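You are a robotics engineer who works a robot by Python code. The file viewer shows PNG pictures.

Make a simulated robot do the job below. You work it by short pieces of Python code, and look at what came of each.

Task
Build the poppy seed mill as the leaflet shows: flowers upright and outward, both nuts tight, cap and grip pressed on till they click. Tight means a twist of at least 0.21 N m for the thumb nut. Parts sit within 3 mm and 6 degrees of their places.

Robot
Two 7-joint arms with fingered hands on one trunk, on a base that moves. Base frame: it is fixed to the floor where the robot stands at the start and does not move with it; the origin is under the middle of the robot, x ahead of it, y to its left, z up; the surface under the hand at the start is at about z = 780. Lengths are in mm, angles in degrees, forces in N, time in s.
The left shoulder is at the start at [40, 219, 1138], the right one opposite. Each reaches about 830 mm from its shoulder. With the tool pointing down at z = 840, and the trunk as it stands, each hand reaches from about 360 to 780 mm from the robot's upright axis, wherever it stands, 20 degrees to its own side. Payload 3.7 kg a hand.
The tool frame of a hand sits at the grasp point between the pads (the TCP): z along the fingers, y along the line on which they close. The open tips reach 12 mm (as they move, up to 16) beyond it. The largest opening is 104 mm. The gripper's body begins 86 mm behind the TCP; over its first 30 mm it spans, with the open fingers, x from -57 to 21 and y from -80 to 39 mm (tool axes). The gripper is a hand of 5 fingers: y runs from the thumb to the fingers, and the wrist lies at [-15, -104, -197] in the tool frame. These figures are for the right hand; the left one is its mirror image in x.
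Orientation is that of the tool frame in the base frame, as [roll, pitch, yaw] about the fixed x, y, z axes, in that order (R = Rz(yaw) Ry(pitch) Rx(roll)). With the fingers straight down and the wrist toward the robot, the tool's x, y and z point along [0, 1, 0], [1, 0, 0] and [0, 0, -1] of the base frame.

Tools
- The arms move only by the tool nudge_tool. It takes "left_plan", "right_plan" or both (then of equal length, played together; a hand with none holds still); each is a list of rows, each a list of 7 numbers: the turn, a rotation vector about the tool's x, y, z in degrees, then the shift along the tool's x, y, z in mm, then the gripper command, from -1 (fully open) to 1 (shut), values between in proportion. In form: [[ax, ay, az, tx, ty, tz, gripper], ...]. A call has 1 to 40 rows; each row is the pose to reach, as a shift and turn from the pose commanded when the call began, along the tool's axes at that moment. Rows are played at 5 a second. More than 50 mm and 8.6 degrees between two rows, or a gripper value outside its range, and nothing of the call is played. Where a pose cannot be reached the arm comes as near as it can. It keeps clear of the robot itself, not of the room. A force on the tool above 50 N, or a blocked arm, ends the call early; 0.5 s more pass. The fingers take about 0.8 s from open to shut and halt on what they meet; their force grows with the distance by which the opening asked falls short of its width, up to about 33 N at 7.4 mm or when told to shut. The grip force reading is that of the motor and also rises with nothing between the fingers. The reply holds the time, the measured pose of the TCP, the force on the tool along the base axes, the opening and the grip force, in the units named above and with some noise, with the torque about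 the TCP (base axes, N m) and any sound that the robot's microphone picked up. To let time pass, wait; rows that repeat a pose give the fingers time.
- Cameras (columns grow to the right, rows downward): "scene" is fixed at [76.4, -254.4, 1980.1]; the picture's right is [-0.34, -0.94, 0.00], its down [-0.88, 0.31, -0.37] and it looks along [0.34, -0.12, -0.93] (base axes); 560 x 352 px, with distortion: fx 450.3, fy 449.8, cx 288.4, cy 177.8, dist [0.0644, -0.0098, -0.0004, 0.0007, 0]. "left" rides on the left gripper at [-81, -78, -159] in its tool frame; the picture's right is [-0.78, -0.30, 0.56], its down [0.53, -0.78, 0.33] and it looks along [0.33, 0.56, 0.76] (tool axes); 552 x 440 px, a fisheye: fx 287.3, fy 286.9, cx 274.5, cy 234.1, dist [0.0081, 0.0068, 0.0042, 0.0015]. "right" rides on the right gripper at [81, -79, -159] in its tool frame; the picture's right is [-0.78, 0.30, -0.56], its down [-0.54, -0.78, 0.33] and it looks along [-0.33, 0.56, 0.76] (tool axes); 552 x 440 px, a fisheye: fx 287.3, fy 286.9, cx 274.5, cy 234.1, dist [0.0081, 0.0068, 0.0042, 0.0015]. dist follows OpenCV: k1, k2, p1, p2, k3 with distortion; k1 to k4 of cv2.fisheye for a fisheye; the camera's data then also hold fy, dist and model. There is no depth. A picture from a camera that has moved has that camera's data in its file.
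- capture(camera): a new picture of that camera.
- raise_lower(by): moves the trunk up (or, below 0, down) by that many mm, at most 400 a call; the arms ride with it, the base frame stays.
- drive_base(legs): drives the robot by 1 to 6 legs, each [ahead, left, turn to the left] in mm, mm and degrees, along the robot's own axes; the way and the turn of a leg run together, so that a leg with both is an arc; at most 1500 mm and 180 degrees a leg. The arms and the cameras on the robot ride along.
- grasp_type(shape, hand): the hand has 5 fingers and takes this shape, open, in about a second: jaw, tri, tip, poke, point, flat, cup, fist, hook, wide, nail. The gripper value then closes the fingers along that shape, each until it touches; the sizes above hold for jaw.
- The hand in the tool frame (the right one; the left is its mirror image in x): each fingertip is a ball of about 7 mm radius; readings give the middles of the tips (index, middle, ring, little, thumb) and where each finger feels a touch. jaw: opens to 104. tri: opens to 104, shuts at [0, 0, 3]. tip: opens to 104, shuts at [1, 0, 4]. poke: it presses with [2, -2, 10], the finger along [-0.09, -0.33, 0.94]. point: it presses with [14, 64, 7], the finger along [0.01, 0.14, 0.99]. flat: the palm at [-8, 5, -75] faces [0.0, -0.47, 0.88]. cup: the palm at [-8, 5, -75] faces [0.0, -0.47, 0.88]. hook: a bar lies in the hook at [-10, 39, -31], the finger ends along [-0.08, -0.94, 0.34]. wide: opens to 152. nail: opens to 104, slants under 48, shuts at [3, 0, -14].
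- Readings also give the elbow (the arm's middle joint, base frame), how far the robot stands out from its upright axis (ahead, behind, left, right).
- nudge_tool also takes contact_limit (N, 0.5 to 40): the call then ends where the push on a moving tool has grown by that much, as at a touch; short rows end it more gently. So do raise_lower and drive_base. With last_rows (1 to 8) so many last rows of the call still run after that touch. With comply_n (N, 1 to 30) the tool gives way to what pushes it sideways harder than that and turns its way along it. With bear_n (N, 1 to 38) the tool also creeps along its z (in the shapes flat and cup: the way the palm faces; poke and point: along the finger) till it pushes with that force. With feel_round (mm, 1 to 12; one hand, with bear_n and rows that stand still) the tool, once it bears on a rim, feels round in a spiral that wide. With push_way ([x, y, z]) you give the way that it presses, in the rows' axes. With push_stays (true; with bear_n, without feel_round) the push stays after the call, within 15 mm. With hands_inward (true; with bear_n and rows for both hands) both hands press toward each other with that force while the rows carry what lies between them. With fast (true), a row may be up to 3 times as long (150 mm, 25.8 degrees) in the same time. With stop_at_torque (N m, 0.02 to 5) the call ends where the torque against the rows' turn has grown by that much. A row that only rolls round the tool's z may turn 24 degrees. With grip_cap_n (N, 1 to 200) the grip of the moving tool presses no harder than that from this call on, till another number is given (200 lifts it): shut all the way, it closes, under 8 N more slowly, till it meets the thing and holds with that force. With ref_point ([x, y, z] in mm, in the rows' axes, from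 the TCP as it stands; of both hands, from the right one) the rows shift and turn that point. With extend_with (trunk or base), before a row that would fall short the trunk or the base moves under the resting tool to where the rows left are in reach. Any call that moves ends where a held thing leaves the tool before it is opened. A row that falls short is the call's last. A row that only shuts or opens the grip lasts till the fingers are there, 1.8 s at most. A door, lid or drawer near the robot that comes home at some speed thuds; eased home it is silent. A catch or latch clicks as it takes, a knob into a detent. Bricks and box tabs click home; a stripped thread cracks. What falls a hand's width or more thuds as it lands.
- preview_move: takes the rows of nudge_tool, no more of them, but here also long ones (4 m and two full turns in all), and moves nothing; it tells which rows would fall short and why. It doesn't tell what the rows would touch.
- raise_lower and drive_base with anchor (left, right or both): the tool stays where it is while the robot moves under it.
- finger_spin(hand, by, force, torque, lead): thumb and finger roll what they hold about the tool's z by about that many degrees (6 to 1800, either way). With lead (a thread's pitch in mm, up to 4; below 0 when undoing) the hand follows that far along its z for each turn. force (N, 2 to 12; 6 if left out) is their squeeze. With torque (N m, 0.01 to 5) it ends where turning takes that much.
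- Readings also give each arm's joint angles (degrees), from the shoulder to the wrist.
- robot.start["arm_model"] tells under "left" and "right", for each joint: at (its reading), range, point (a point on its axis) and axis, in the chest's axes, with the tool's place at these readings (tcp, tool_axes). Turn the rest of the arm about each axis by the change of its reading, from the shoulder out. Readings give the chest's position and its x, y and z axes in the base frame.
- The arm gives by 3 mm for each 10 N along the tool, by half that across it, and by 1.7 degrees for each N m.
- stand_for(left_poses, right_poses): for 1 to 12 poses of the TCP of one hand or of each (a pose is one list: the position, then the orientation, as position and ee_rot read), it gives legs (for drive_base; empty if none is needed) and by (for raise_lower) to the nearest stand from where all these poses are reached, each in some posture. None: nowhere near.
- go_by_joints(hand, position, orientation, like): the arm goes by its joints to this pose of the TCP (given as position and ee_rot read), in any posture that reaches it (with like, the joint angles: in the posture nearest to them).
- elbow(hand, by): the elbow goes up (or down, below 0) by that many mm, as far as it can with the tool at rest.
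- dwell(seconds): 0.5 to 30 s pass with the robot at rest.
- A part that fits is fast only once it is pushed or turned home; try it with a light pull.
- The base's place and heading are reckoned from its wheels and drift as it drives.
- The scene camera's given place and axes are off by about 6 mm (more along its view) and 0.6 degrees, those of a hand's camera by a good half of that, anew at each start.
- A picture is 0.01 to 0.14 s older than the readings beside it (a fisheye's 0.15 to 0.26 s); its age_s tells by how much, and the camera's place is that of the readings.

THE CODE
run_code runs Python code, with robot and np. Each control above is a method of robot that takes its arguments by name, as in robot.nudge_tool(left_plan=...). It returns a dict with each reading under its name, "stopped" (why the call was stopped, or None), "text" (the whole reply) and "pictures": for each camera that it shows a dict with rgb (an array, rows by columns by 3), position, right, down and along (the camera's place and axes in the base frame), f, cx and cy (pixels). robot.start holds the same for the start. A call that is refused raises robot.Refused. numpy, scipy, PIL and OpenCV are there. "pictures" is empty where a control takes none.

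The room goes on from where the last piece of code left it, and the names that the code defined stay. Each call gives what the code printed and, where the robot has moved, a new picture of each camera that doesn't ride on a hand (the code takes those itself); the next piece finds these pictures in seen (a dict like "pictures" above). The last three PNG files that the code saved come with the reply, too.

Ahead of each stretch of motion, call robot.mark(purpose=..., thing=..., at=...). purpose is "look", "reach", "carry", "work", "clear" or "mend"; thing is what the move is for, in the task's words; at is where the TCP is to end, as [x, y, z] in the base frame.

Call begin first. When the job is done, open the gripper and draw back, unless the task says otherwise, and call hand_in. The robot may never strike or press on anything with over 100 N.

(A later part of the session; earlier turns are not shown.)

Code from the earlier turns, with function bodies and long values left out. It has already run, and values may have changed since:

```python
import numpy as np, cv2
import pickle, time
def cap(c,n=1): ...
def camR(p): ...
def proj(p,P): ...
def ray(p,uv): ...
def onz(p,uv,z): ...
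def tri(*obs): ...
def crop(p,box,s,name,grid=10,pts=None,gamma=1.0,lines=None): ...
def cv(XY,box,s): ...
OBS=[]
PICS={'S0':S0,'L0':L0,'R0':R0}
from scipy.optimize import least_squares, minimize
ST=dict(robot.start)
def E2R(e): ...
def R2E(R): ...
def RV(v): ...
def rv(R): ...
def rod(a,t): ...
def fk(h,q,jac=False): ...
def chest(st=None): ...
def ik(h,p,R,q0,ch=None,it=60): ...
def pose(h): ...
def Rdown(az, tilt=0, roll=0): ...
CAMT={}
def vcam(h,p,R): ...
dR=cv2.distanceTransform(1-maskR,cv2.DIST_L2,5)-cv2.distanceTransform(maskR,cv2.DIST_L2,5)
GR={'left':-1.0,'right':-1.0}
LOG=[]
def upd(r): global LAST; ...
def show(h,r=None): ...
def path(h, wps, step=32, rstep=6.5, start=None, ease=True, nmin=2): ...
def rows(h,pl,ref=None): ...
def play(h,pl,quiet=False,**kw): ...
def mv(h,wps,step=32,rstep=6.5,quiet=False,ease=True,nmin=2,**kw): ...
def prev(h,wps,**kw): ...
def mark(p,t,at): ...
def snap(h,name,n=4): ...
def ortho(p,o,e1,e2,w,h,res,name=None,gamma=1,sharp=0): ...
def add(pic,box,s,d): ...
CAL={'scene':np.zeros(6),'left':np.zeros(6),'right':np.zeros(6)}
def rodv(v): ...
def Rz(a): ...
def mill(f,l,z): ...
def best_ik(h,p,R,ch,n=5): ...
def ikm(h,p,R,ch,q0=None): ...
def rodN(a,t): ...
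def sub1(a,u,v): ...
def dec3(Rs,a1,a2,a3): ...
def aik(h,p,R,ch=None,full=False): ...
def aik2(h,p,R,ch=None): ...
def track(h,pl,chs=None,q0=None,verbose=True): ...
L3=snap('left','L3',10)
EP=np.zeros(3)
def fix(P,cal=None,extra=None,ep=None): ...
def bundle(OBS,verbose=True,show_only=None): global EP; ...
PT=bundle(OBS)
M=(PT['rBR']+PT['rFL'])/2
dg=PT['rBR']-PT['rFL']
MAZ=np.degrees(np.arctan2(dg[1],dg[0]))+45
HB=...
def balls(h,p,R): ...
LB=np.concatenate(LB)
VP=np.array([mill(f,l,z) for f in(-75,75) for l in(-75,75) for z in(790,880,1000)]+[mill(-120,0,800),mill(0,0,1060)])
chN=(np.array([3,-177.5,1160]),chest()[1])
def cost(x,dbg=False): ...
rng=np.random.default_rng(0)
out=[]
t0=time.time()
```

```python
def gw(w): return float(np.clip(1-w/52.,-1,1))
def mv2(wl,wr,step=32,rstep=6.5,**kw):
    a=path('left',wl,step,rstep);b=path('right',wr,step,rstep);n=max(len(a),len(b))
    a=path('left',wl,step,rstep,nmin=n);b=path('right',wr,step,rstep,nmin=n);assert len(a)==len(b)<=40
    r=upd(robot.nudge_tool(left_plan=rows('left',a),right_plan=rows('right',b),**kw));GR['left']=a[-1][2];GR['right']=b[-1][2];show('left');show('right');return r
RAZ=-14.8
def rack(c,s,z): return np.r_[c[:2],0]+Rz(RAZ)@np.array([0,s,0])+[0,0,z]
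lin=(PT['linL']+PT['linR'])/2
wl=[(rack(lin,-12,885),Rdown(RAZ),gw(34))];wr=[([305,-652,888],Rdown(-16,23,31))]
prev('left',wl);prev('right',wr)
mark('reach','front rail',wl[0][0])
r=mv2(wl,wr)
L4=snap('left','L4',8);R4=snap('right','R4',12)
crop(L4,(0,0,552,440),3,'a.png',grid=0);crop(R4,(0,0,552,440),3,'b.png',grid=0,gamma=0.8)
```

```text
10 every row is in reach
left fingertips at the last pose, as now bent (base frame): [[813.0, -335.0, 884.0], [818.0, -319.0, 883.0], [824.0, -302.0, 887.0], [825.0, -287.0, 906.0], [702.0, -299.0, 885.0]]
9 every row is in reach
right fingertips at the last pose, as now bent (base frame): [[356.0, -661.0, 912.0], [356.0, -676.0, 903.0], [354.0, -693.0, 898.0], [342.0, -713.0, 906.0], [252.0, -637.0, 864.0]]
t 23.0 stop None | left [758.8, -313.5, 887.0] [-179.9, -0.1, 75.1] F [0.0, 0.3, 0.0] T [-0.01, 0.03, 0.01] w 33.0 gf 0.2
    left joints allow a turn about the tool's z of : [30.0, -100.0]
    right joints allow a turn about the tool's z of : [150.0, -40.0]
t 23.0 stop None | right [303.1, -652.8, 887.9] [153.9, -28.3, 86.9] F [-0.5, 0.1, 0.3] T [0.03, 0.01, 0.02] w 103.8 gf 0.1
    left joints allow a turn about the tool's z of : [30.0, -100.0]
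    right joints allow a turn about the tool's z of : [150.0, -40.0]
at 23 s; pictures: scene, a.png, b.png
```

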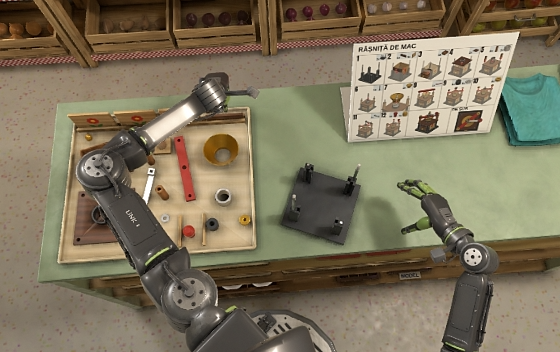

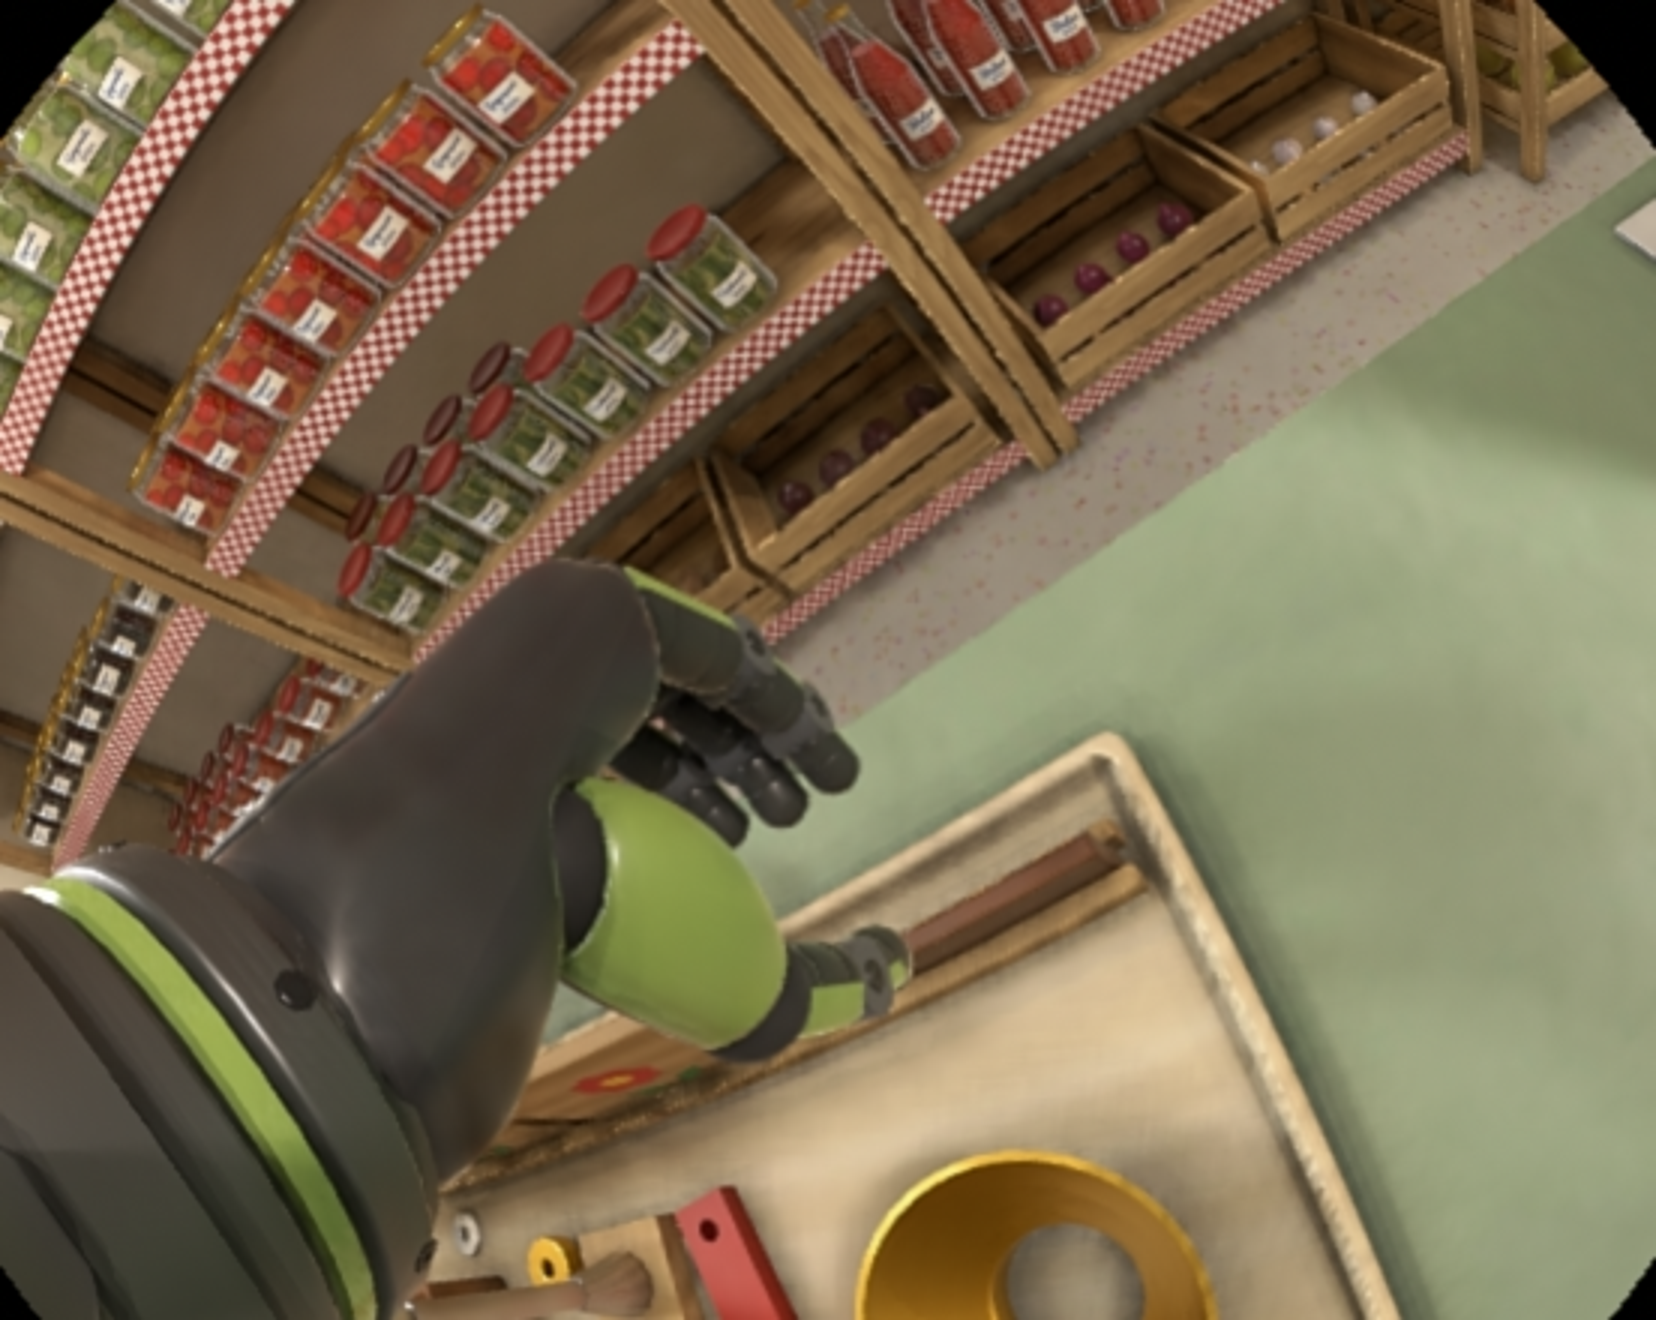

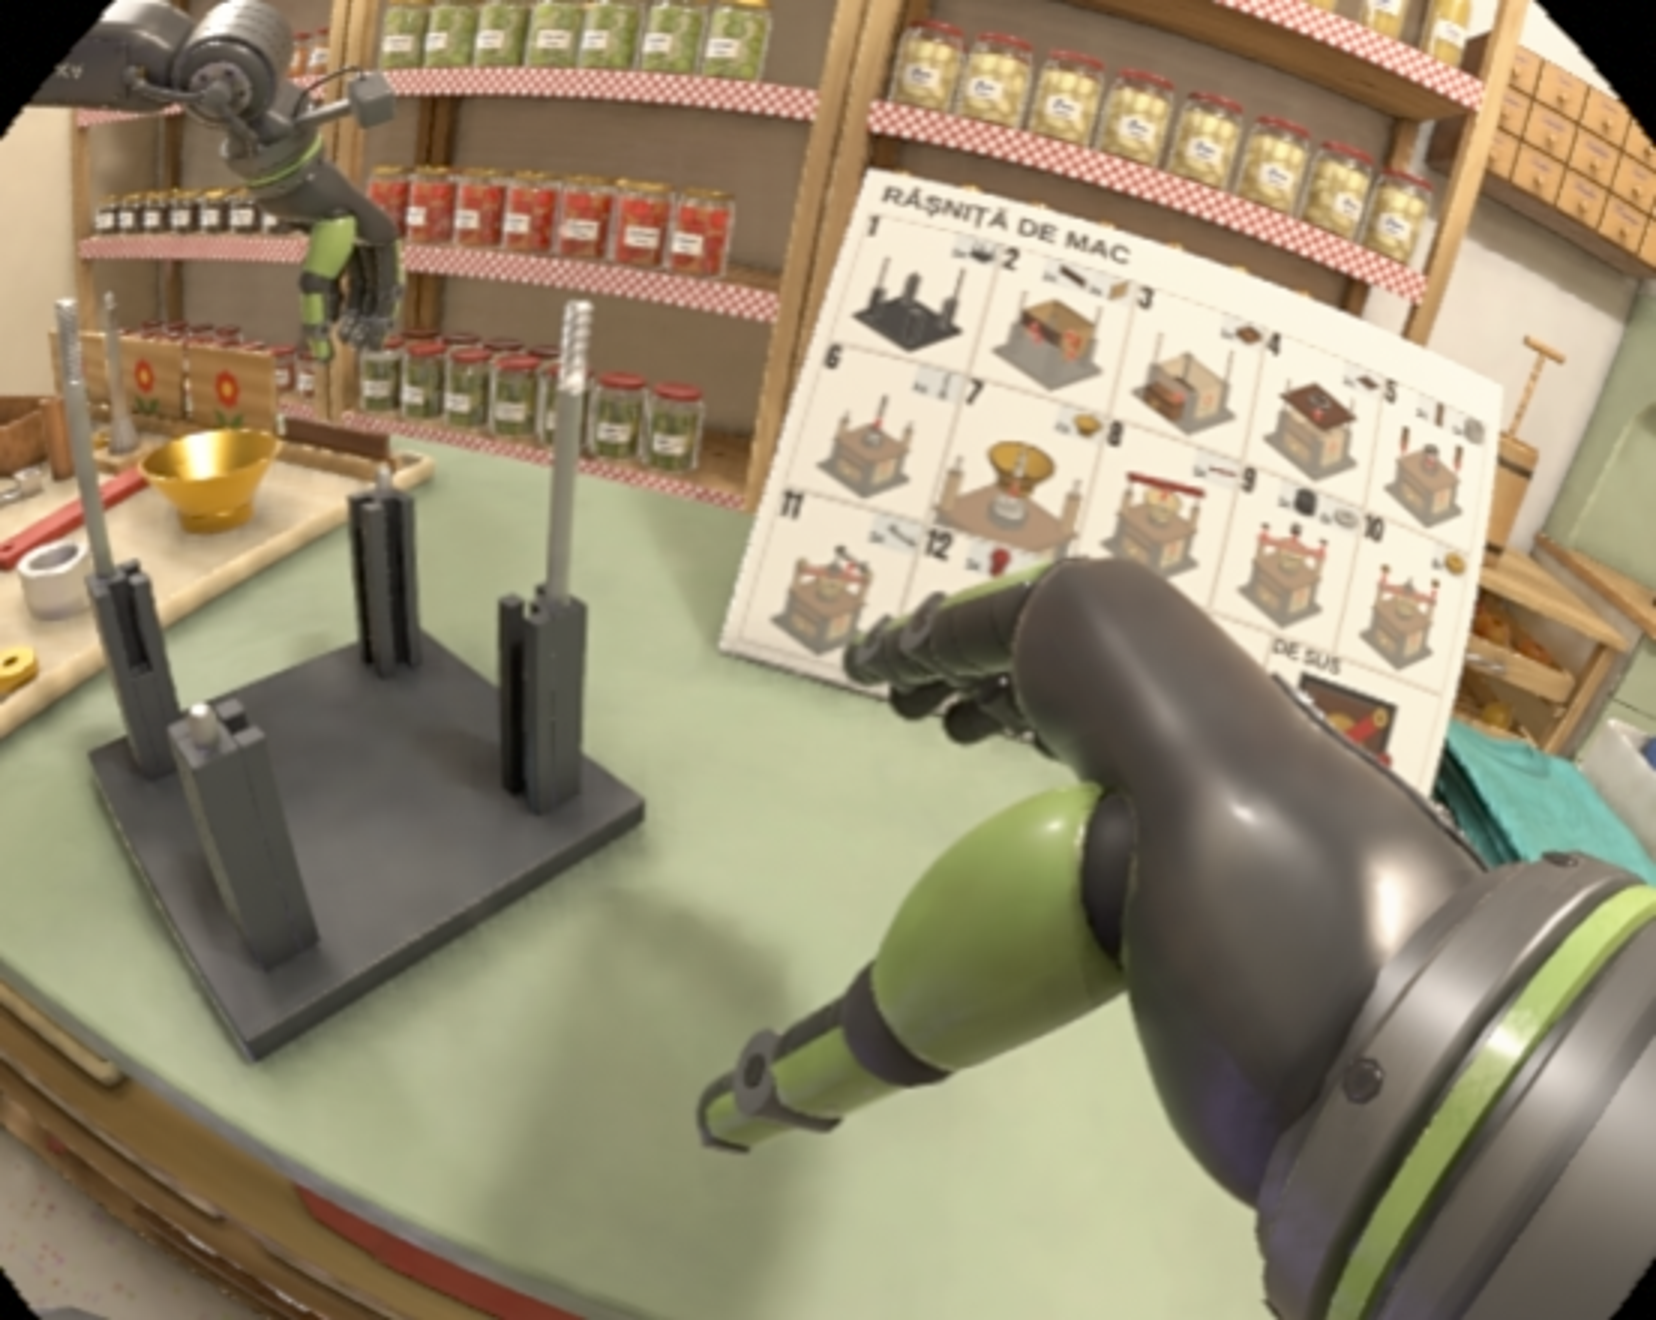

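```python
crop(R4,(10,90,120,360),6,'a.png',gamma=0.6)
crop(R4,(105,90,225,290),8,'b.png',gamma=0.6)
crop(L4,(140,235,400,440),5,'c.png',gamma=0.8)
```

```text
at 23 s; pictures: a.png, b.png, c.png
```

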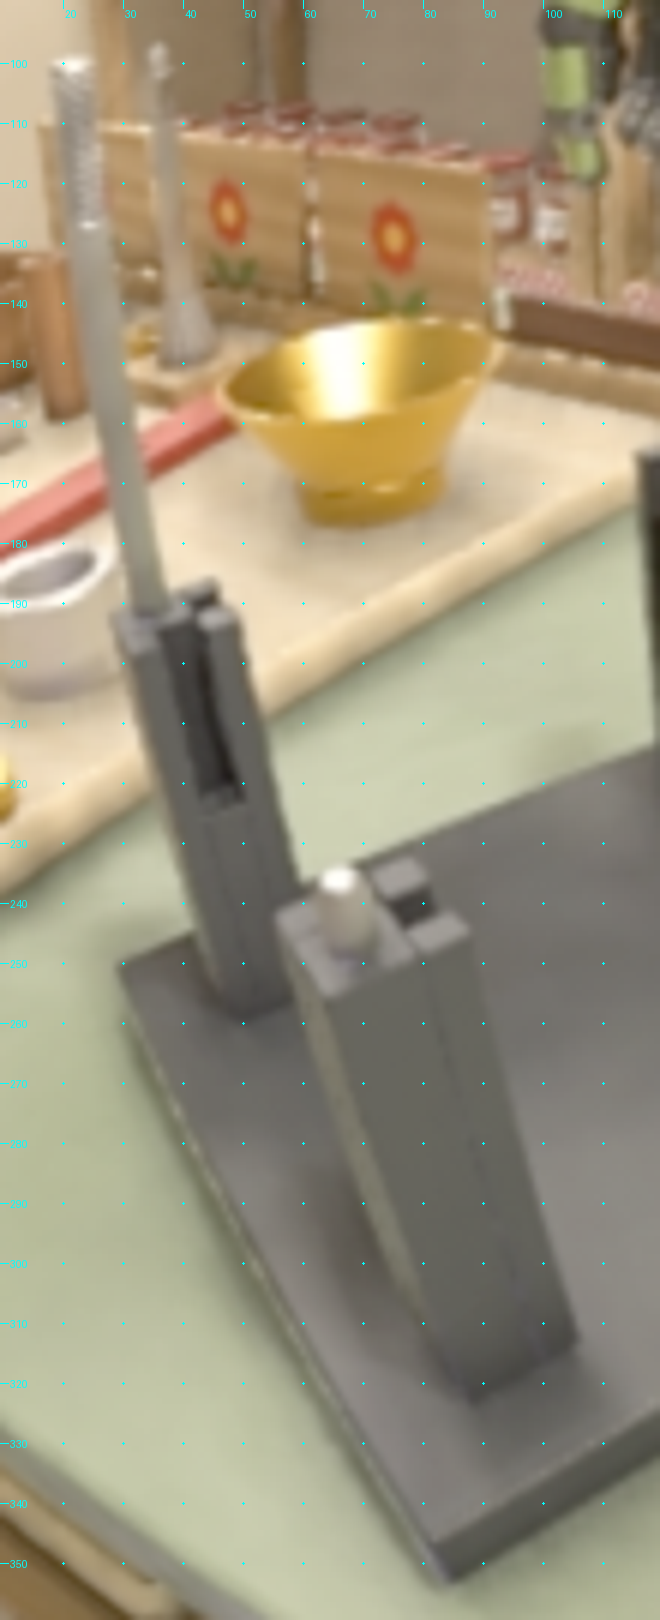

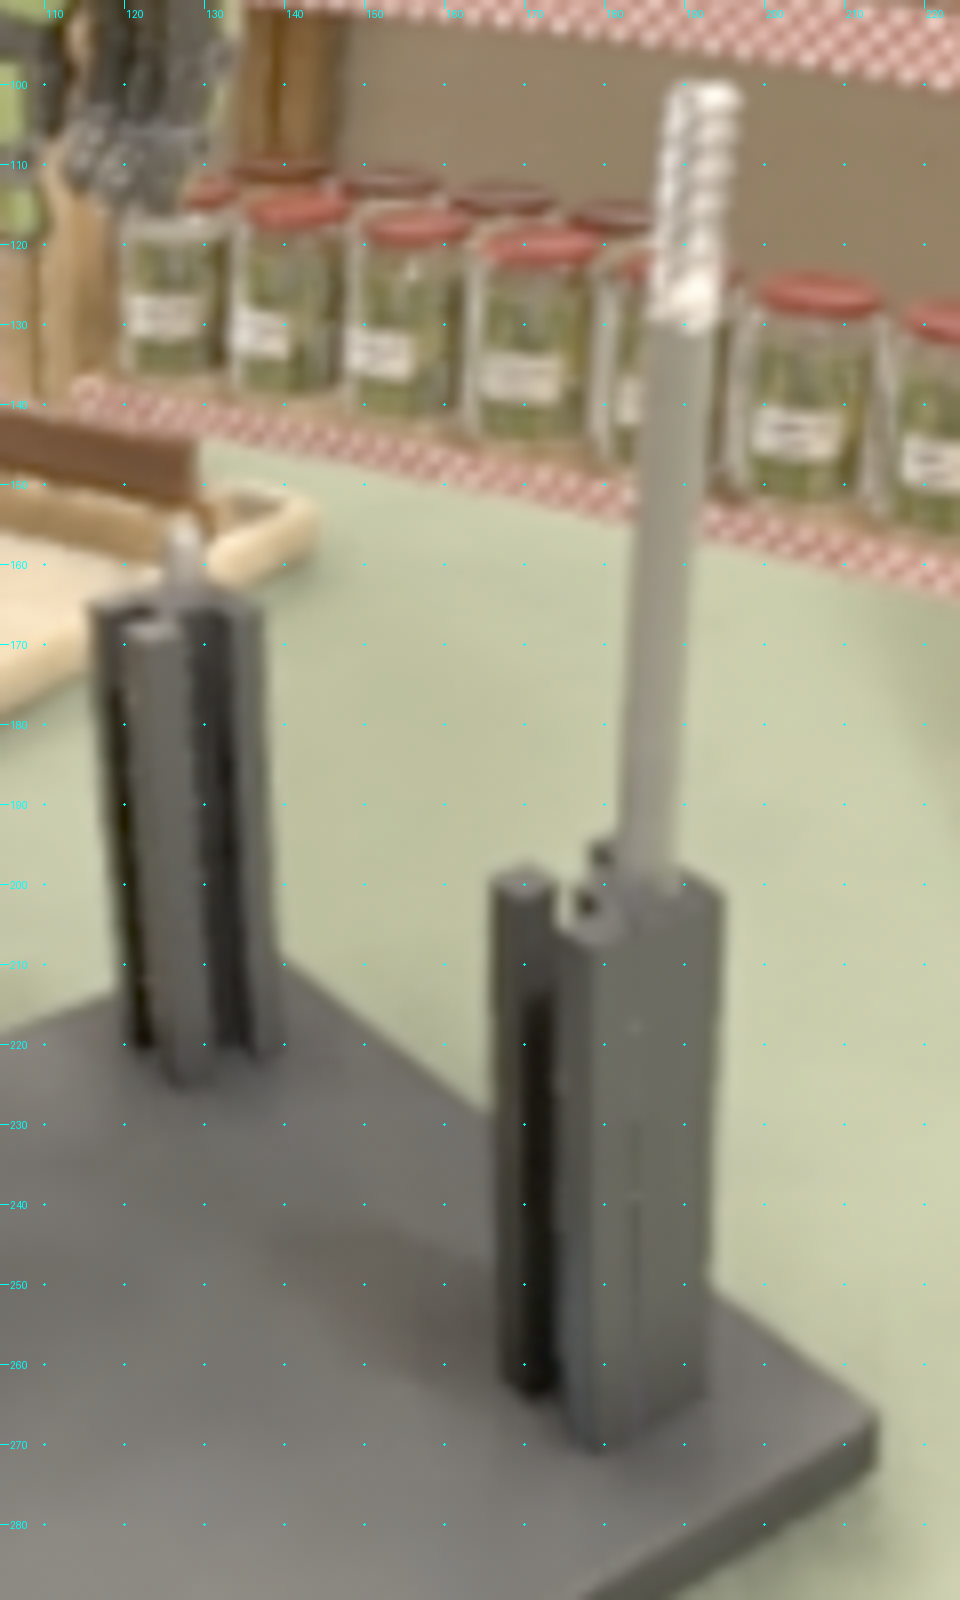

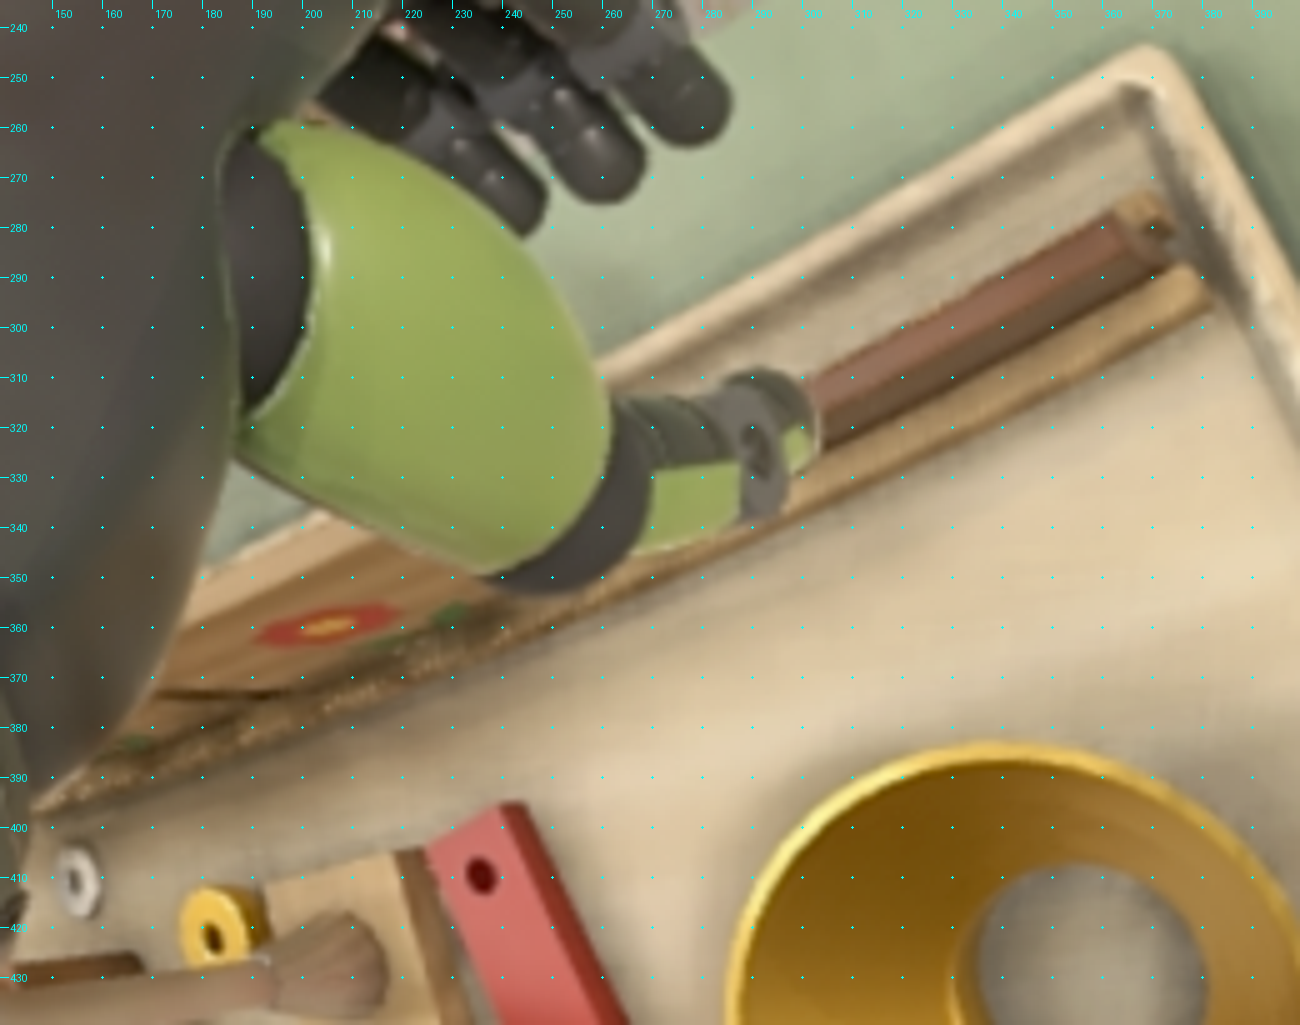

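```python
MP=dict(cx=411.,cy=-479.6,az=-37.8,hp=90.,zp=790.,zt=778.,po=72.,pi=48.,zq=872.,rr=63.2,zr=978.,zn=886.,g1=55.,g2=63.,gb=56.,zl=838.)
MK=list(MP)
ren={'cFL':'m:-hp,hp,zp','cBL':'m:hp,hp,zp','cBR':'m:hp,-hp,zp','cFR':'m:-hp,-hp,zp','rFL':'m:-rr,rr,zr','rBR':'m:rr,-rr,zr','pBL':'m:rr,rr,zn','pFR':'m:-rr,-rr,zn'}
OBS[:]=[(a_,ren.get(b_,b_),c_) for a_,b_,c_ in OBS]
def addm(pic,box,s,d): add(pic,box,s,{'m:'+k:v for k,v in d.items()})
addm('R4',(10,90),6,{'-rr,rr,zr':(71,64),'-rr,-rr,zn':(338,880),'-hp,-hp,zp':(432,1541),'-hp,-hp,zt':(447,1584),'-hp,hp,zp':(118,966),'-po,-po,zq':(331,995),'-po,-po,zp':(476,1402),'-pi,-po,zq':(470,930),'-pi,-po,zp':(578,1342),'-po,-pi,zq':(276,914),'-pi,-pi,zq':(415,857),'-pi,-g1,zq':(428,886),'-pi,-g2,zq':(447,914),'-gb,-g1,zq':(386,901),'-gb,-g2,zq':(404,930),'-g2,pi,zl':(210,810),'-g1,pi,zl':(244,798)})
addm('R4',(105,90),8,{'rr,-rr,zr':(706,90),'rr,rr,zn':(184,525),'hp,-hp,zp':(879,1413),'hp,-hp,zt':(877,1467),'po,-po,zq':(725,895),'po,-po,zp':(707,1395),'pi,-po,zq':(593,942),'pi,-po,zp':(597,1455),'pi,-pi,zq':(489,883),'pi,po,zq':(88,604),'po,pi,zq':(262,607),'po,pi,zp':(281,1053),'pi,pi,zq':(160,640),'pi,pi,zp':(185,1092)})
addm('R1',(0,170),7,{'pi,po,zq':(506,128),'po,pi,zq':(672,142),'pi,pi,zq':(581,207),'pi,pi,zp':(570,415),'-po,-po,zq':(579,1256),'-po,-pi,zq':(463,1141),'-pi,-po,zq':(666,1133),'-pi,-pi,zq':(558,1030),'po,-pi,zq':(1040,527),'po,-po,zq':(1130,612),'pi,-po,zq':(1046,697),'pi,-po,zp':(962,820),'pi,-pi,zp':(884,742),'-pi,po,zq':(62,471),'-pi,pi,zq':(142,562),'-pi,pi,zp':(217,727),'-po,pi,zp':(143,808)})
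OBS[:]=[o for o in OBS if not(o[0]=='R0' and o[1] in('m:-hp,hp,zp',)) and o[1] not in('linL','linR')]
add('R4',(10,90),6,dict(fl2=(229,212),fl3=(394,238),w3R=(489,168),shaft=(158,44)))
add('R4',(0,0),3,dict(lTL=(868,169),lTR=(1501,385),lBL=(721,650)))
add('R4',(105,90),8,dict(linRf=(197,436)))
add('L4',(140,235),5,dict(br_far=(481,875),nut1=(213,938),wash2=(76,882),fl3=(326,626),linRf=(1128,240),rimFR=(1145,66)))
add('L3',(260,205),13,dict(linRf=(1058,288)))
add('S0',(50,100),7,dict(shaft=(694,165)));add('L0',(250,90),4,dict(shaft=(540,234)))
print(L4['st']['left_fingertips'])
FT=[('L4',np.array(L4['st']['left_fingertips'][0]),cv((688,103),(140,235),5)),('L4',np.array(L4['st']['left_fingertips'][1]),cv((602,161),(140,235),5))]
INT={'left':np.zeros(3),'right':np.zeros(3),'scene':np.zeros(3)}
_fix0=fix
def fix(P,cal=None,extra=None,ep=None,intr=None):
    Q=_fix0(P,cal,extra,ep);d=(intr or INT)[P['name']]
    Q['f']=P['f']*(1+d[0]/100);Q['fy']=P['fy']*(1+d[0]/100);Q['cx']=P['cx']+d[1];Q['cy']=P['cy']+d[2];return Q
def toolpose(P):
    t,C=CAMT[P['name']];M_=camR(P);U,_,Vt=np.linalg.svd(M_.T@C);R=U@Vt
    return P['position']-R@t,R
def mpt(n,mp):
    f,l,z=eval(n[2:],{},mp);a_=np.radians(mp['az']);return np.array([mp['cx']+f*np.cos(a_)-l*np.sin(a_),mp['cy']+f*np.sin(a_)+l*np.cos(a_),z])
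def bundle(show_only=None,sig=0.35):
    global EP,PT
    al=sorted({o[1] for o in OBS});mn=[n for n in al if n.startswith('m:')]
    names=[n for n in al if n not in mn and len({o[0] if PICS[o[0]]['name']!='scene' else 'S' for o in OBS if o[1]==n})>1]
    an=names+mn;obs=[o for o in OBS if o[1] in an];pn=sorted({o[0] for o in obs})
    X0=np.array([tri(*[(fix(PICS[o[0]]),o[2]) for o in obs if o[1]==n])[0] for n in names])
    by={k:([an.index(o[1]) for o in obs if o[0]==k],np.array([o[2] for o in obs if o[0]==k])) for k in pn}
    cams=['scene','left','right'];mc=[compile(n[2:],'','eval') for n in mn];MK=list(MP);o1=30+len(MK);o2=o1+6*len(pn);m0=np.array([MP[k] for k in MK])
    ft=[(PICS[k],toolpose(PICS[k])[0]+toolpose(PICS[k])[1]@t,uv) for k,t,uv in FT]
    def allX(x):
        mp=dict(zip(MK,x[30:o1]));A=np.array([eval(c,{},mp) for c in mc],float)@rodv([0,0,mp['az']]).T+[mp['cx'],mp['cy'],0]
        return np.vstack([x[o2:].reshape(-1,3),A])
    def res(x):
        cal={c:x[6*i:6*i+6] for i,c in enumerate(cams)};ep=x[18:21];it={c:x[21+3*i:24+3*i] for i,c in enumerate(cams)};ex_=x[o1:o2].reshape(-1,6);X=allX(x);r=[]
        for i,k in enumerate(pn):
            r.append(((proj(fix(PICS[k],cal,ex_[i],ep,it),X[by[k][0]])-by[k][1])/sig).ravel())
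            r.append(ex_[i]/(np.array([.3,.3,.3,.05,.05,.05]) if PICS[k]['name']!='scene' else 0.001))
        for P,Xf,uv in ft: r.append((proj(fix(P,cal,None,ep,it),Xf)[0]-uv)/0.7)
        r+=[cal['scene']/[4,4,9,.4,.4,.4],cal['left']/[2,2,3,.25,.25,.25],cal['right']/[2,2,3,.25,.25,.25],ep/[5,5,1],x[21:30]/np.tile([.5,1,1],3),(x[30:o1]-m0)/20]
        return np.concatenate(r)
    s=least_squares(res,np.r_[[*CAL['scene'],*CAL['left'],*CAL['right']],EP,INT['scene'],INT['left'],INT['right'],m0,np.zeros(6*len(pn)),X0.ravel()],loss='soft_l1',f_scale=2,x_scale='jac',max_nfev=12)
    x=s.x;sd=np.sqrt(np.diag(np.linalg.inv(s.jac.T@s.jac)));EP=x[18:21];print('cost',s.cost,len(s.fun),'EP',EP,sd[18:21])
    for i,c in enumerate(cams): CAL[c]=x[6*i:6*i+6];INT[c]=x[21+3*i:24+3*i];print(c,CAL[c],sd[6*i:6*i+6],INT[c],sd[21+3*i:24+3*i])
    for i,k in enumerate(MK): MP[k]=float(x[30+i])
    print(' '.join('%s=%.1f(%.1f)'%(k,MP[k],sd[30+i]) for i,k in enumerate(MK)))
    print('extra',{k:np.round(x[o1+6*i:o1+6+6*i],2).tolist() for i,k in enumerate(pn) if np.abs(x[o1+6*i:o1+6+6*i]/[.3,.3,.3,.05,.05,.05]).max()>1.5})
    PT=dict(zip(an,allX(x)))
    print('bad',[(o[0],o[1],np.round(e,1).tolist()) for o in obs for e in [proj(fix(PICS[o[0]]),PT[o[1]])[0]-o[2]] if np.linalg.norm(e)>1.1])
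    print('tips',[np.round(proj(fix(P),Xf)[0]-uv,1).tolist() for P,Xf,uv in ft])
    if show_only: print({n:PT[n].round(1).tolist() for n in names if show_only=='all' or any(n.startswith(s_) for s_ in show_only)})
t0=time.time();bundle('all');print(time.time()-t0)
```

```text
[[-5.6, 24.7, 3.8], [10.7, 24.5, 4.1], [26.1, 25.0, -0.7], [41.5, 26.7, -11.8], [-0.3, -24.4, 2.3]]
cost 218.05207389024707 488 EP [ 0.98 -1.16 -0.01] [0.65 0.76 0.06]
scene [  5.34   0.45 -16.08   0.04   0.03  -0.3 ] [2.71 2.48 5.57 0.14 0.13 0.07] [ 0.05  0.01 -0.02] [0.44 0.86 0.9 ]
left [-0.18 -0.93 -3.26 -0.03  0.14 -0.02] [0.63 0.63 1.73 0.14 0.15 0.08] [-0.02 -0.04  0.06] [0.31 0.78 0.77]
right [-1.06 -0.02  1.16 -0.09 -0.08 -0.23] [0.82 0.83 1.17 0.13 0.14 0.07] [-0.03 -0.04  0.02] [0.19 0.73 0.66]
cx=411.0(0.7) cy=-479.2(0.6) az=-37.7(0.1) hp=89.5(0.2) zp=790.9(1.2) zt=779.0(1.3) po=70.7(0.2) pi=48.9(0.1) zq=876.2(1.1) rr=63.3(0.2) zr=978.2(1.1) zn=887.7(1.1) g1=55.5(0.4) g2=63.3(0.3) gb=55.6(0.3) zl=839.7(1.2)
extra {'L4': [-0.14, -0.9, 0.08, 0.13, -0.02, 0.03], 'R1': [-0.19, -0.26, 0.65, 0.03, 0.02, 0.02], 'R2': [-0.38, 0.15, -0.17, -0.02, -0.11, -0.02], 'R4': [0.84, 0.82, -0.06, -0.03, 0.07, -0.03]}
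bad [('R1', 'm:-hp,-hp,zp', [0.0, -1.2]), ('R1', 'm:-rr,-rr,zn', [0.7, -2.1]), ('R0', 'm:rr,rr,zn', [1.1, -0.2]), ('R2', 'lTL', [-1.2, -0.1]), ('R2', 'lTR', [-1.0, 0.5]), ('L3', 'm:-hp,hp,zp', [1.3, 0.8]), ('L3', 'rimFR', [-0.2, 1.2]), ('L0', 'rimFR', [1.0, 0.9]), ('R4', 'm:-rr,-rr,zn', [1.2, 1.3]), ('R4', 'm:-hp,-hp,zp', [0.8, 1.2]), ('R4', 'm:-hp,-hp,zt', [1.9, 0.8]), ('R4', 'm:-po,-po,zq', [0.5, 2.1]), ('R4', 'm:-po,-po,zp', [0.7, 1.8]), ('R4', 'm:-pi,-po,zq', [0.8, 2.4]), ('R4', 'm:-pi,-po,zp', [1.6, 1.4]), ('R4', 'm:-po,-pi,zq', [1.3, 2.1]), ('R4', 'm:-pi,-pi,zq', [0.4, 2.2]), ('R4', 'm:-pi,-g1,zq', [1.0, 0.9]), ('R4', 'm:-pi,-g2,zq', [1.2, 0.6]), ('R4', 'm:-gb,-g1,zq', [1.1, 1.3]), ('R4', 'm:-gb,-g2,zq', [1.4, 1.0]), ('R4', 'm:-g2,pi,zl', [0.9, 1.3]), ('R4', 'm:-g1,pi,zl', [1.1, 0.9]), ('R4', 'm:rr,-rr,zr', [1.2, 0.9]), ('R4', 'm:rr,rr,zn', [0.6, 0.9]), ('R4', 'm:hp,-hp,zp', [1.7, 0.2]), ('R4', 'm:hp,-hp,zt', [1.3, 0.7]), ('R4', 'm:po,-po,zq', [1.5, 1.0]), ('R4', 'm:po,-po,zp', [1.3, 1.1]), ('R4', 'm:pi,-po,zq', [1.3, 1.6]), ('R4', 'm:pi,-po,zp', [1.0, 1.5]), ('R4', 'm:pi,-pi,zq', [1.6, 0.4]), ('R4', 'm:po,pi,zq', [1.1, 0.9]), ('R4', 'm:po,pi,zp', [1.4, 0.6]), ('R4', 'm:pi,pi,zq', [-0.8, 0.8]), ('R4', 'm:pi,pi,zp', [0.6, 1.0]), ('R1', 'm:-po,-po,zq', [-0.7, -4.0]), ('R1', 'm:-po,-pi,zq', [0.6, -2.1]), ('R1', 'm:-pi,-po,zq', [-0.3, -1.5]), ('R1', 'm:-po,pi,zp', [0.3, -1.2]), ('R4', 'lTL', [1.6, 0.2]), ('R4', 'lTR', [1.9, 0.5]), ('L4', 'br_far', [-0.6, -1.6]), ('L4', 'nut1', [-0.5, -1.2]), ('L4', 'wash2', [-0.4, -1.2]), ('L4', 'fl3', [-0.3, -1.9]), ('L4', 'linRf', [-0.1, -1.4]), ('L4', 'rimFR', [-0.3, -2.7])]
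tips [[-1.1, -1.0], [-0.5, -1.2]]
{'blk': [455.7, -175.8, 802.7], 'br_far': [737.2, -152.7, 791.1], 'br_mid': [649.3, -145.1, 789.1], 'br_near': [559.8, -137.9, 788.2], 'crhub': [664.6, -54.6, 796.6], 'fl1': [859.9, 62.2, 827.4], 'fl2': [823.8, -59.3, 830.2], 'fl3': [789.4, -180.1, 831.7], 'lBL': [570.4, -626.2, 779.3], 'lBR': [458.9, -1032.7, 783.1], 'lTL': [717.5, -664.9, 1041.5], 'lTR': [604.8, -1071.2, 1043.7], 'linRf': [741.6, -355.2, 818.4], 'nut1': [762.7, -59.2, 795.2], 'nut2': [439.2, -263.3, 794.5], 'railR': [740.0, -357.4, 790.3], 'rimFR': [777.6, -379.0, 785.0], 'rimNR': [359.5, -266.0, 787.6], 'shaft': [737.2, -102.9, 923.7], 'sp1': [701.9, -59.4, 845.1], 'sp2': [582.9, -71.0, 845.6], 'tp_fl': [660.4, 142.2, 786.7], 'tp_fr': [627.6, 20.1, 785.2], 'tp_nl': [538.8, 176.6, 784.9], 'tp_nr': [504.3, 52.8, 787.2], 'w1L': [877.2, 114.9, 860.5], 'w1R': [848.2, 6.2, 861.6], 'w2L': [843.5, -7.4, 862.8], 'w2R': [815.5, -113.8, 862.5], 'w3L': [810.0, -128.6, 862.9], 'w3R': [781.2, -234.7, 863.0], 'wash': [520.5, -55.8, 782.5], 'wash2': [808.7, 8.7, 784.5]}
4.567945718765259
at 23 s; pictures: none, as the robot has not moved
```

```python
for i in range(4):
    p=robot.capture(camera='right')['pictures']['right'];print(p['position'],np.round(p['right'],4).tolist(),p['age_s'],p['rgb'][200,200])
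print(R4['position'],toolpose(R4)[0],R2E(toolpose(R4)[1]),ST['right_position'],ST['right_ee_rot'])
print(toolpose(L4)[0],R2E(toolpose(L4)[1]),ST['left_position'],ST['left_ee_rot'])
import inspect
PS=np.array([.3,.3,.3,.05,.05,.05]);EX={}
def bundle(show_only=None,sig=0.4):
    global EP,PT
    al=sorted({o[1] for o in OBS});mn=[n for n in al if n.startswith('m:')]
    names=[n for n in al if n not in mn and len({o[0] if PICS[o[0]]['name']!='scene' else 'S' for o in OBS if o[1]==n})>1]
    an=names+mn;obs=[o for o in OBS if o[1] in an];pn=sorted({o[0] for o in obs})
    X0=np.array([tri(*[(fix(PICS[o[0]]),o[2]) for o in obs if o[1]==n])[0] for n in names])
    by={k:([an.index(o[1]) for o in obs if o[0]==k],np.array([o[2] for o in obs if o[0]==k])) for k in pn}
    cams=['scene','left','right'];mc=[compile(n[2:],'','eval') for n in mn];MK=list(MP);o1=30+len(MK);o2=o1+6*len(pn);m0=np.array([MP[k] for k in MK])
    ft=[(PICS[k],toolpose(PICS[k])[0]+toolpose(PICS[k])[1]@t,uv) for k,t,uv in FT]
    def allX(x):
        mp=dict(zip(MK,x[30:o1]));A=np.array([eval(c,{},mp) for c in mc],float)@rodv([0,0,mp['az']]).T+[mp['cx'],mp['cy'],0]
        return np.vstack([x[o2:].reshape(-1,3),A])
    def res(x):
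        cal={c:x[6*i:6*i+6] for i,c in enumerate(cams)};ep=x[18:21];it={c:x[21+3*i:24+3*i] for i,c in enumerate(cams)};ex_=x[o1:o2].reshape(-1,6);X=allX(x);r=[]
        for i,k in enumerate(pn):
            e=((proj(fix(PICS[k],cal,ex_[i],ep,it),X[by[k][0]])-by[k][1])/sig).ravel();r.append(e/(1+(e/2.5)**2)**.25)
            r.append(ex_[i]/(PS if PICS[k]['name']!='scene' else 0.01))
        for P,Xf,uv in ft: r.append((proj(fix(P,cal,None,ep,it),Xf)[0]-uv)/0.7)
        r+=[cal['scene']/[4,4,9,.4,.4,.4],cal['left']/[2,2,3,.25,.25,.25],cal['right']/[2,2,3,.25,.25,.25],ep/[5,5,1],x[21:30]/np.tile([.2,.5,.5],3),(x[30:o1]-m0)/20]
        return np.concatenate(r)
    x=np.r_[[*CAL['scene'],*CAL['left'],*CAL['right']],EP,INT['scene'],INT['left'],INT['right'],m0,np.zeros(6*len(pn)),X0.ravel()]
    for it_ in range(7):
        r0=res(x);J=np.array([(res(x+1e-4*e)-r0)/1e-4 for e in np.eye(len(x))]).T;H=np.linalg.inv(J.T@J);dx=-H@J.T@r0
        while (res(x+dx)**2).sum()>(r0**2).sum() and np.abs(dx).max()>1e-4: dx/=2
        x=x+dx
    sd=np.sqrt(np.diag(H));EP=x[18:21];print('chi2',round((r0**2).sum()),'dof',len(r0)-len(x),'EP',EP,sd[18:21])
    for i,c in enumerate(cams): CAL[c]=x[6*i:6*i+6];INT[c]=x[21+3*i:24+3*i];print(c,CAL[c],sd[6*i:6*i+6],INT[c])
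    for i,k in enumerate(MK): MP[k]=float(x[30+i])
    print(' '.join('%s=%.1f(%.1f)'%(k,MP[k],sd[30+i]) for i,k in enumerate(MK)))
    for i,k in enumerate(pn): EX[k]=x[o1+6*i:o1+6+6*i]
    print('extra',{k:np.round(EX[k],2).tolist() for k in pn if np.abs(EX[k]/PS).max()>1})
    PT=dict(zip(an,allX(x)))
    print('bad',[(o[0],o[1],np.round(e,1).tolist()) for o in obs for e in [proj(fix(PICS[o[0]],extra=EX[o[0]]),PT[o[1]])[0]-o[2]] if np.linalg.norm(e)>1.1])
    print('tips',[np.round(proj(fix(P),Xf)[0]-uv,1).tolist() for P,Xf,uv in ft])
    if show_only: print({n:PT[n].round(1).tolist() for n in names if show_only=='all' or any(n.startswith(s_) for s_ in show_only)})
bundle();PS=np.array([1,1,1,.15,.15,.15]);bundle(['lin','w','br'])
```

```text
[ 165.7 -625.6 1022.3] [-0.0299, -0.9819, 0.1866] 0.213 [164 169 127]
[ 165.7 -625.6 1022.3] [-0.0299, -0.9819, 0.1866] 0.213 [181 186 141]
[ 165.7 -625.6 1022.3] [-0.0299, -0.9819, 0.1866] 0.213 [165 169 128]
[ 165.7 -625.6 1022.3] [-0.0299, -0.9819, 0.1866] 0.213 [156 160 120]
[ 165.7 -625.6 1022.3] [ 304.48 -652.38  888.58] [154.16 -28.29  87.09] [303.1, -652.8, 887.9] [153.9, -28.3, 86.9]
[ 758.45 -314.62  885.4 ] [-179.69   -0.06   75.18] [758.8, -313.5, 887.0] [-179.9, -0.1, 75.1]
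chi2 252 dof 283 EP [ 1.32 -1.15 -0.01] [0.62 0.69 0.06]
scene [  3.82  -0.32 -13.1   -0.03   0.05  -0.26] [2.49 2.58 2.76 0.13 0.12 0.06] [-0.07 -0.15 -0.02]
left [-1.43 -2.65 -5.38 -0.18  0.26  0.14] [0.55 0.52 1.26 0.12 0.12 0.07] [-0.13 -0.1  -0.24]
right [-1.44 -0.89 -1.72 -0.1   0.01 -0.2 ] [0.76 0.79 0.94 0.1  0.11 0.06] [-0.08  0.16  0.02]
cx=409.7(0.6) cy=-477.5(0.6) az=-37.8(0.1) hp=89.3(0.2) zp=794.5(1.0) zt=782.1(1.1) po=70.6(0.2) pi=48.9(0.1) zq=880.0(0.9) rr=63.2(0.1) zr=981.7(0.9) zn=891.2(1.0) g1=56.1(0.4) g2=63.7(0.4) gb=55.9(0.3) zl=843.6(1.0)
extra {'L0': [0.18, -0.04, -0.12, 0.02, 0.05, 0.0], 'L3': [-0.16, 0.34, 0.01, -0.08, -0.03, -0.02], 'R1': [-0.15, 0.03, 0.55, -0.02, 0.03, -0.02], 'R2': [-0.22, 0.22, -0.19, -0.03, -0.07, -0.02], 'R4': [0.26, -0.16, -0.35, 0.04, 0.02, 0.01]}
bad [('R1', 'm:-rr,-rr,zn', [0.5, -1.0]), ('R0', 'm:rr,rr,zn', [1.4, -0.1]), ('R4', 'm:pi,pi,zq', [-1.6, -0.1]), ('R1', 'm:-po,-po,zq', [-0.9, -3.0]), ('R1', 'm:-po,-pi,zq', [0.3, -1.1]), ('R1', 'm:-pi,pi,zq', [-0.1, 1.2])]
tips [[-0.1, 0.0], [0.7, -0.3]]
chi2 212 dof 283 EP [ 1.66 -0.67 -0.01] [1.16 1.26 0.11]
scene [  4.55  -0.08 -12.25  -0.     0.04  -0.22] [2.61 2.63 3.23 0.13 0.13 0.11] [-0.08 -0.15 -0.02]
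left [-1.03 -1.94 -4.9  -0.02  0.2   0.06] [0.66 0.65 1.7  0.15 0.15 0.12] [-0.04 -0.12 -0.11]
right [-1.52 -0.26 -0.27 -0.11  0.02 -0.15] [1.07 1.09 1.4  0.12 0.13 0.1 ] [-0.15  0.16  0.05]
cx=410.5(1.1) cy=-477.9(0.9) az=-37.8(0.1) hp=89.4(0.3) zp=793.1(1.7) zt=780.8(1.8) po=70.6(0.2) pi=48.9(0.2) zq=878.7(1.6) rr=63.3(0.2) zr=980.5(1.5) zn=889.8(1.6) g1=56.2(0.4) g2=63.8(0.4) gb=56.0(0.3) zl=842.4(1.7)
extra {'R1': [-0.9, -0.52, 1.41, -0.07, 0.1, -0.07]}
bad [('R0', 'm:rr,rr,zn', [1.5, -0.0]), ('R4', 'm:pi,pi,zq', [-1.6, 0.1]), ('R1', 'm:-po,-po,zq', [-0.9, -2.7]), ('R1', 'm:-pi,pi,zq', [-0.3, 1.3]), ('L3', 'linRf', [-0.2, -1.2])]
tips [[-0.3, 0.1], [0.4, -0.2]]
{'br_far': [736.5, -152.9, 793.7], 'br_mid': [646.9, -145.4, 794.6], 'br_near': [558.4, -138.1, 793.4], 'linRf': [741.5, -355.4, 820.4], 'w1L': [872.7, 111.6, 866.2], 'w1R': [844.0, 4.2, 867.1], 'w2L': [839.2, -9.3, 868.3], 'w2R': [811.9, -114.5, 867.4], 'w3L': [805.9, -129.3, 868.4], 'w3R': [779.0, -234.6, 866.6], 'wash': [519.5, -56.6, 787.6], 'wash2': [808.5, 9.1, 786.4]}
at 23 s; pictures: none, as the robot has not moved
```

```python
PS=np.array([.4,.4,.4,.07,.07,.07]);bundle()
r=upd(robot.dwell(seconds=0.5));show('left');show('right')
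for h in('left','right'):
    P=cap(h);p,R=pose(h);print(h,P['position'],R.T@(P['position']-p),rv((camR(P)@R).T@CAMT[h][1]),toolpose(P)[0])
```

```text
chi2 239 dof 283 EP [ 1.44 -1.06 -0.01] [0.72 0.79 0.06]
scene [  4.02  -0.27 -12.92  -0.02   0.05  -0.25] [2.51 2.59 2.83 0.13 0.12 0.07] [-0.08 -0.14 -0.02]
left [-1.33 -2.44 -5.52 -0.13  0.25  0.12] [0.58 0.55 1.35 0.13 0.13 0.08] [-0.1  -0.1  -0.19]
right [-1.37 -0.79 -1.49 -0.1   0.01 -0.18] [0.81 0.85 1.03 0.1  0.11 0.07] [-0.1   0.15  0.02]
cx=409.8(0.7) cy=-477.7(0.6) az=-37.8(0.1) hp=89.3(0.2) zp=794.4(1.2) zt=782.0(1.3) po=70.6(0.2) pi=48.9(0.1) zq=879.9(1.1) rr=63.3(0.2) zr=981.6(1.1) zn=891.1(1.1) g1=56.1(0.4) g2=63.8(0.4) gb=56.0(0.3) zl=843.6(1.2)
extra {'L0': [0.24, -0.0, -0.15, 0.02, 0.07, 0.01], 'L3': [-0.24, 0.39, 0.01, -0.1, -0.04, -0.02], 'L4': [-0.25, -0.41, 0.01, 0.06, -0.04, 0.03], 'R1': [-0.28, -0.03, 0.75, -0.03, 0.05, -0.03], 'R2': [-0.2, 0.3, -0.24, -0.04, -0.09, -0.02], 'R4': [0.35, -0.16, -0.45, 0.06, 0.03, 0.01]}
bad [('R0', 'm:rr,rr,zn', [1.5, -0.1]), ('R4', 'm:pi,pi,zq', [-1.6, -0.0]), ('R1', 'm:-po,-po,zq', [-0.9, -2.9]), ('R1', 'm:-pi,pi,zq', [-0.2, 1.3])]
tips [[-0.2, 0.1], [0.6, -0.3]]
t 23.5 stop None | left [757.9, -313.6, 887.0] [-179.9, 0.0, 75.1] F [-0.3, 0.9, -0.3] T [-0.01, 0.03, 0.02] w 33.0 gf 0.0
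    left_mean force : [0.26, 0.07, -0.2]
    right_mean force : [-0.09, -0.04, 0.12]
t 23.5 stop None | right [303.2, -653.0, 887.7] [153.9, -28.3, 86.9] F [0.3, -1.3, -0.6] T [-0.01, -0.01, -0.02] w 103.8 gf 0.1
    left_mean force : [0.26, 0.07, -0.2]
    right_mean force : [-0.09, -0.04, 0.12]
left [ 662.1 -374.  1044.6] [ -83.    -77.32 -157.47] [ 0.15  0.15 -0.1 ] [ 758.44 -315.88  886.7 ]
right [ 165.8 -625.8 1022.2] [  81.14  -76.54 -158.95] [ 0.35  0.05 -0.13] [ 304.53 -652.63  888.44]
at 24 s; pictures: scene
```

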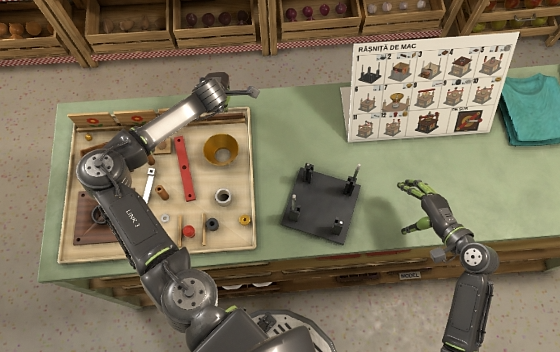

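```python
L5=snap('left','L5',8)
print(L4['position'],L5['position'],rv(camR(L4).T@camR(L5)))
g4=cv2.cvtColor(L4['rgb'],cv2.COLOR_RGB2GRAY);g5=cv2.cvtColor(L5['rgb'],cv2.COLOR_RGB2GRAY)
def flow(A,B,uv,win=21):
    ga=cv2.cvtColor(A['rgb'],cv2.COLOR_RGB2GRAY).astype(float);gb=cv2.cvtColor(B['rgb'],cv2.COLOR_RGB2GRAY).astype(float)
    gb=np.clip(gb*ga.mean()/gb.mean(),0,255).astype(np.uint8);ga=ga.astype(np.uint8)
    p0=np.array(uv,np.float32).reshape(-1,1,2);p1,st,_=cv2.calcOpticalFlowPyrLK(ga,gb,p0,None,winSize=(win,win),maxLevel=2);return (p1-p0).reshape(-1,2)
X=np.array([PT[k] for k in('br_far','nut1','linRf','rimFR','fl3')]+[onz(fix(L4),(310,35),500),onz(fix(L4),(440,40),300)])
u4=proj(fix(L4),X);u5=proj(fix(L5),X);print(np.c_[u4,u5-u4,flow(L4,L5,u4)])
for l in LOG[-3:]: print(l['t'],l['left_joint angles'],l['left_position'],l['chest position'],l['left_elbow'])
```

```text
[ 662.3 -372.5 1043.5] [ 662.1 -374.  1044.6] [-0.07  0.07 -0.02]
[[234.98 408.77   0.26   0.3    0.19  -0.27]
 [181.64 421.49   0.53   0.18   0.26  -0.24]
 [364.66 281.82  -0.54   1.33  -0.44   0.66]
 [368.06 246.66  -0.37   1.29  -0.13   0.55]
 [204.17 358.94   0.42   0.61   0.36  -0.08]
 [310.    35.     0.24   0.4    0.05   0.46]
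 [440.    40.     0.22   0.27   0.     0.52]]
19.8 [96.5, 102.0, -67.8, 119.1, -106.6, 92.1, -131.5] [612.8, -261.9, 1069.7] [3.0, -177.5, 1136.5] [476.9, 58.2, 1138.5]
23.0 [77.8, 86.3, -86.2, 86.6, -122.5, 60.1, -119.1] [758.8, -313.5, 887.0] [3.8, -178.5, 1135.8] [518.7, -19.6, 1128.5]
23.5 [77.9, 86.2, -86.2, 86.5, -122.5, 60.1, -119.2] [757.9, -313.6, 887.0] [3.9, -178.6, 1135.8] [516.2, -20.6, 1128.5]
at 24 s; pictures: none, as the robot has not moved
```

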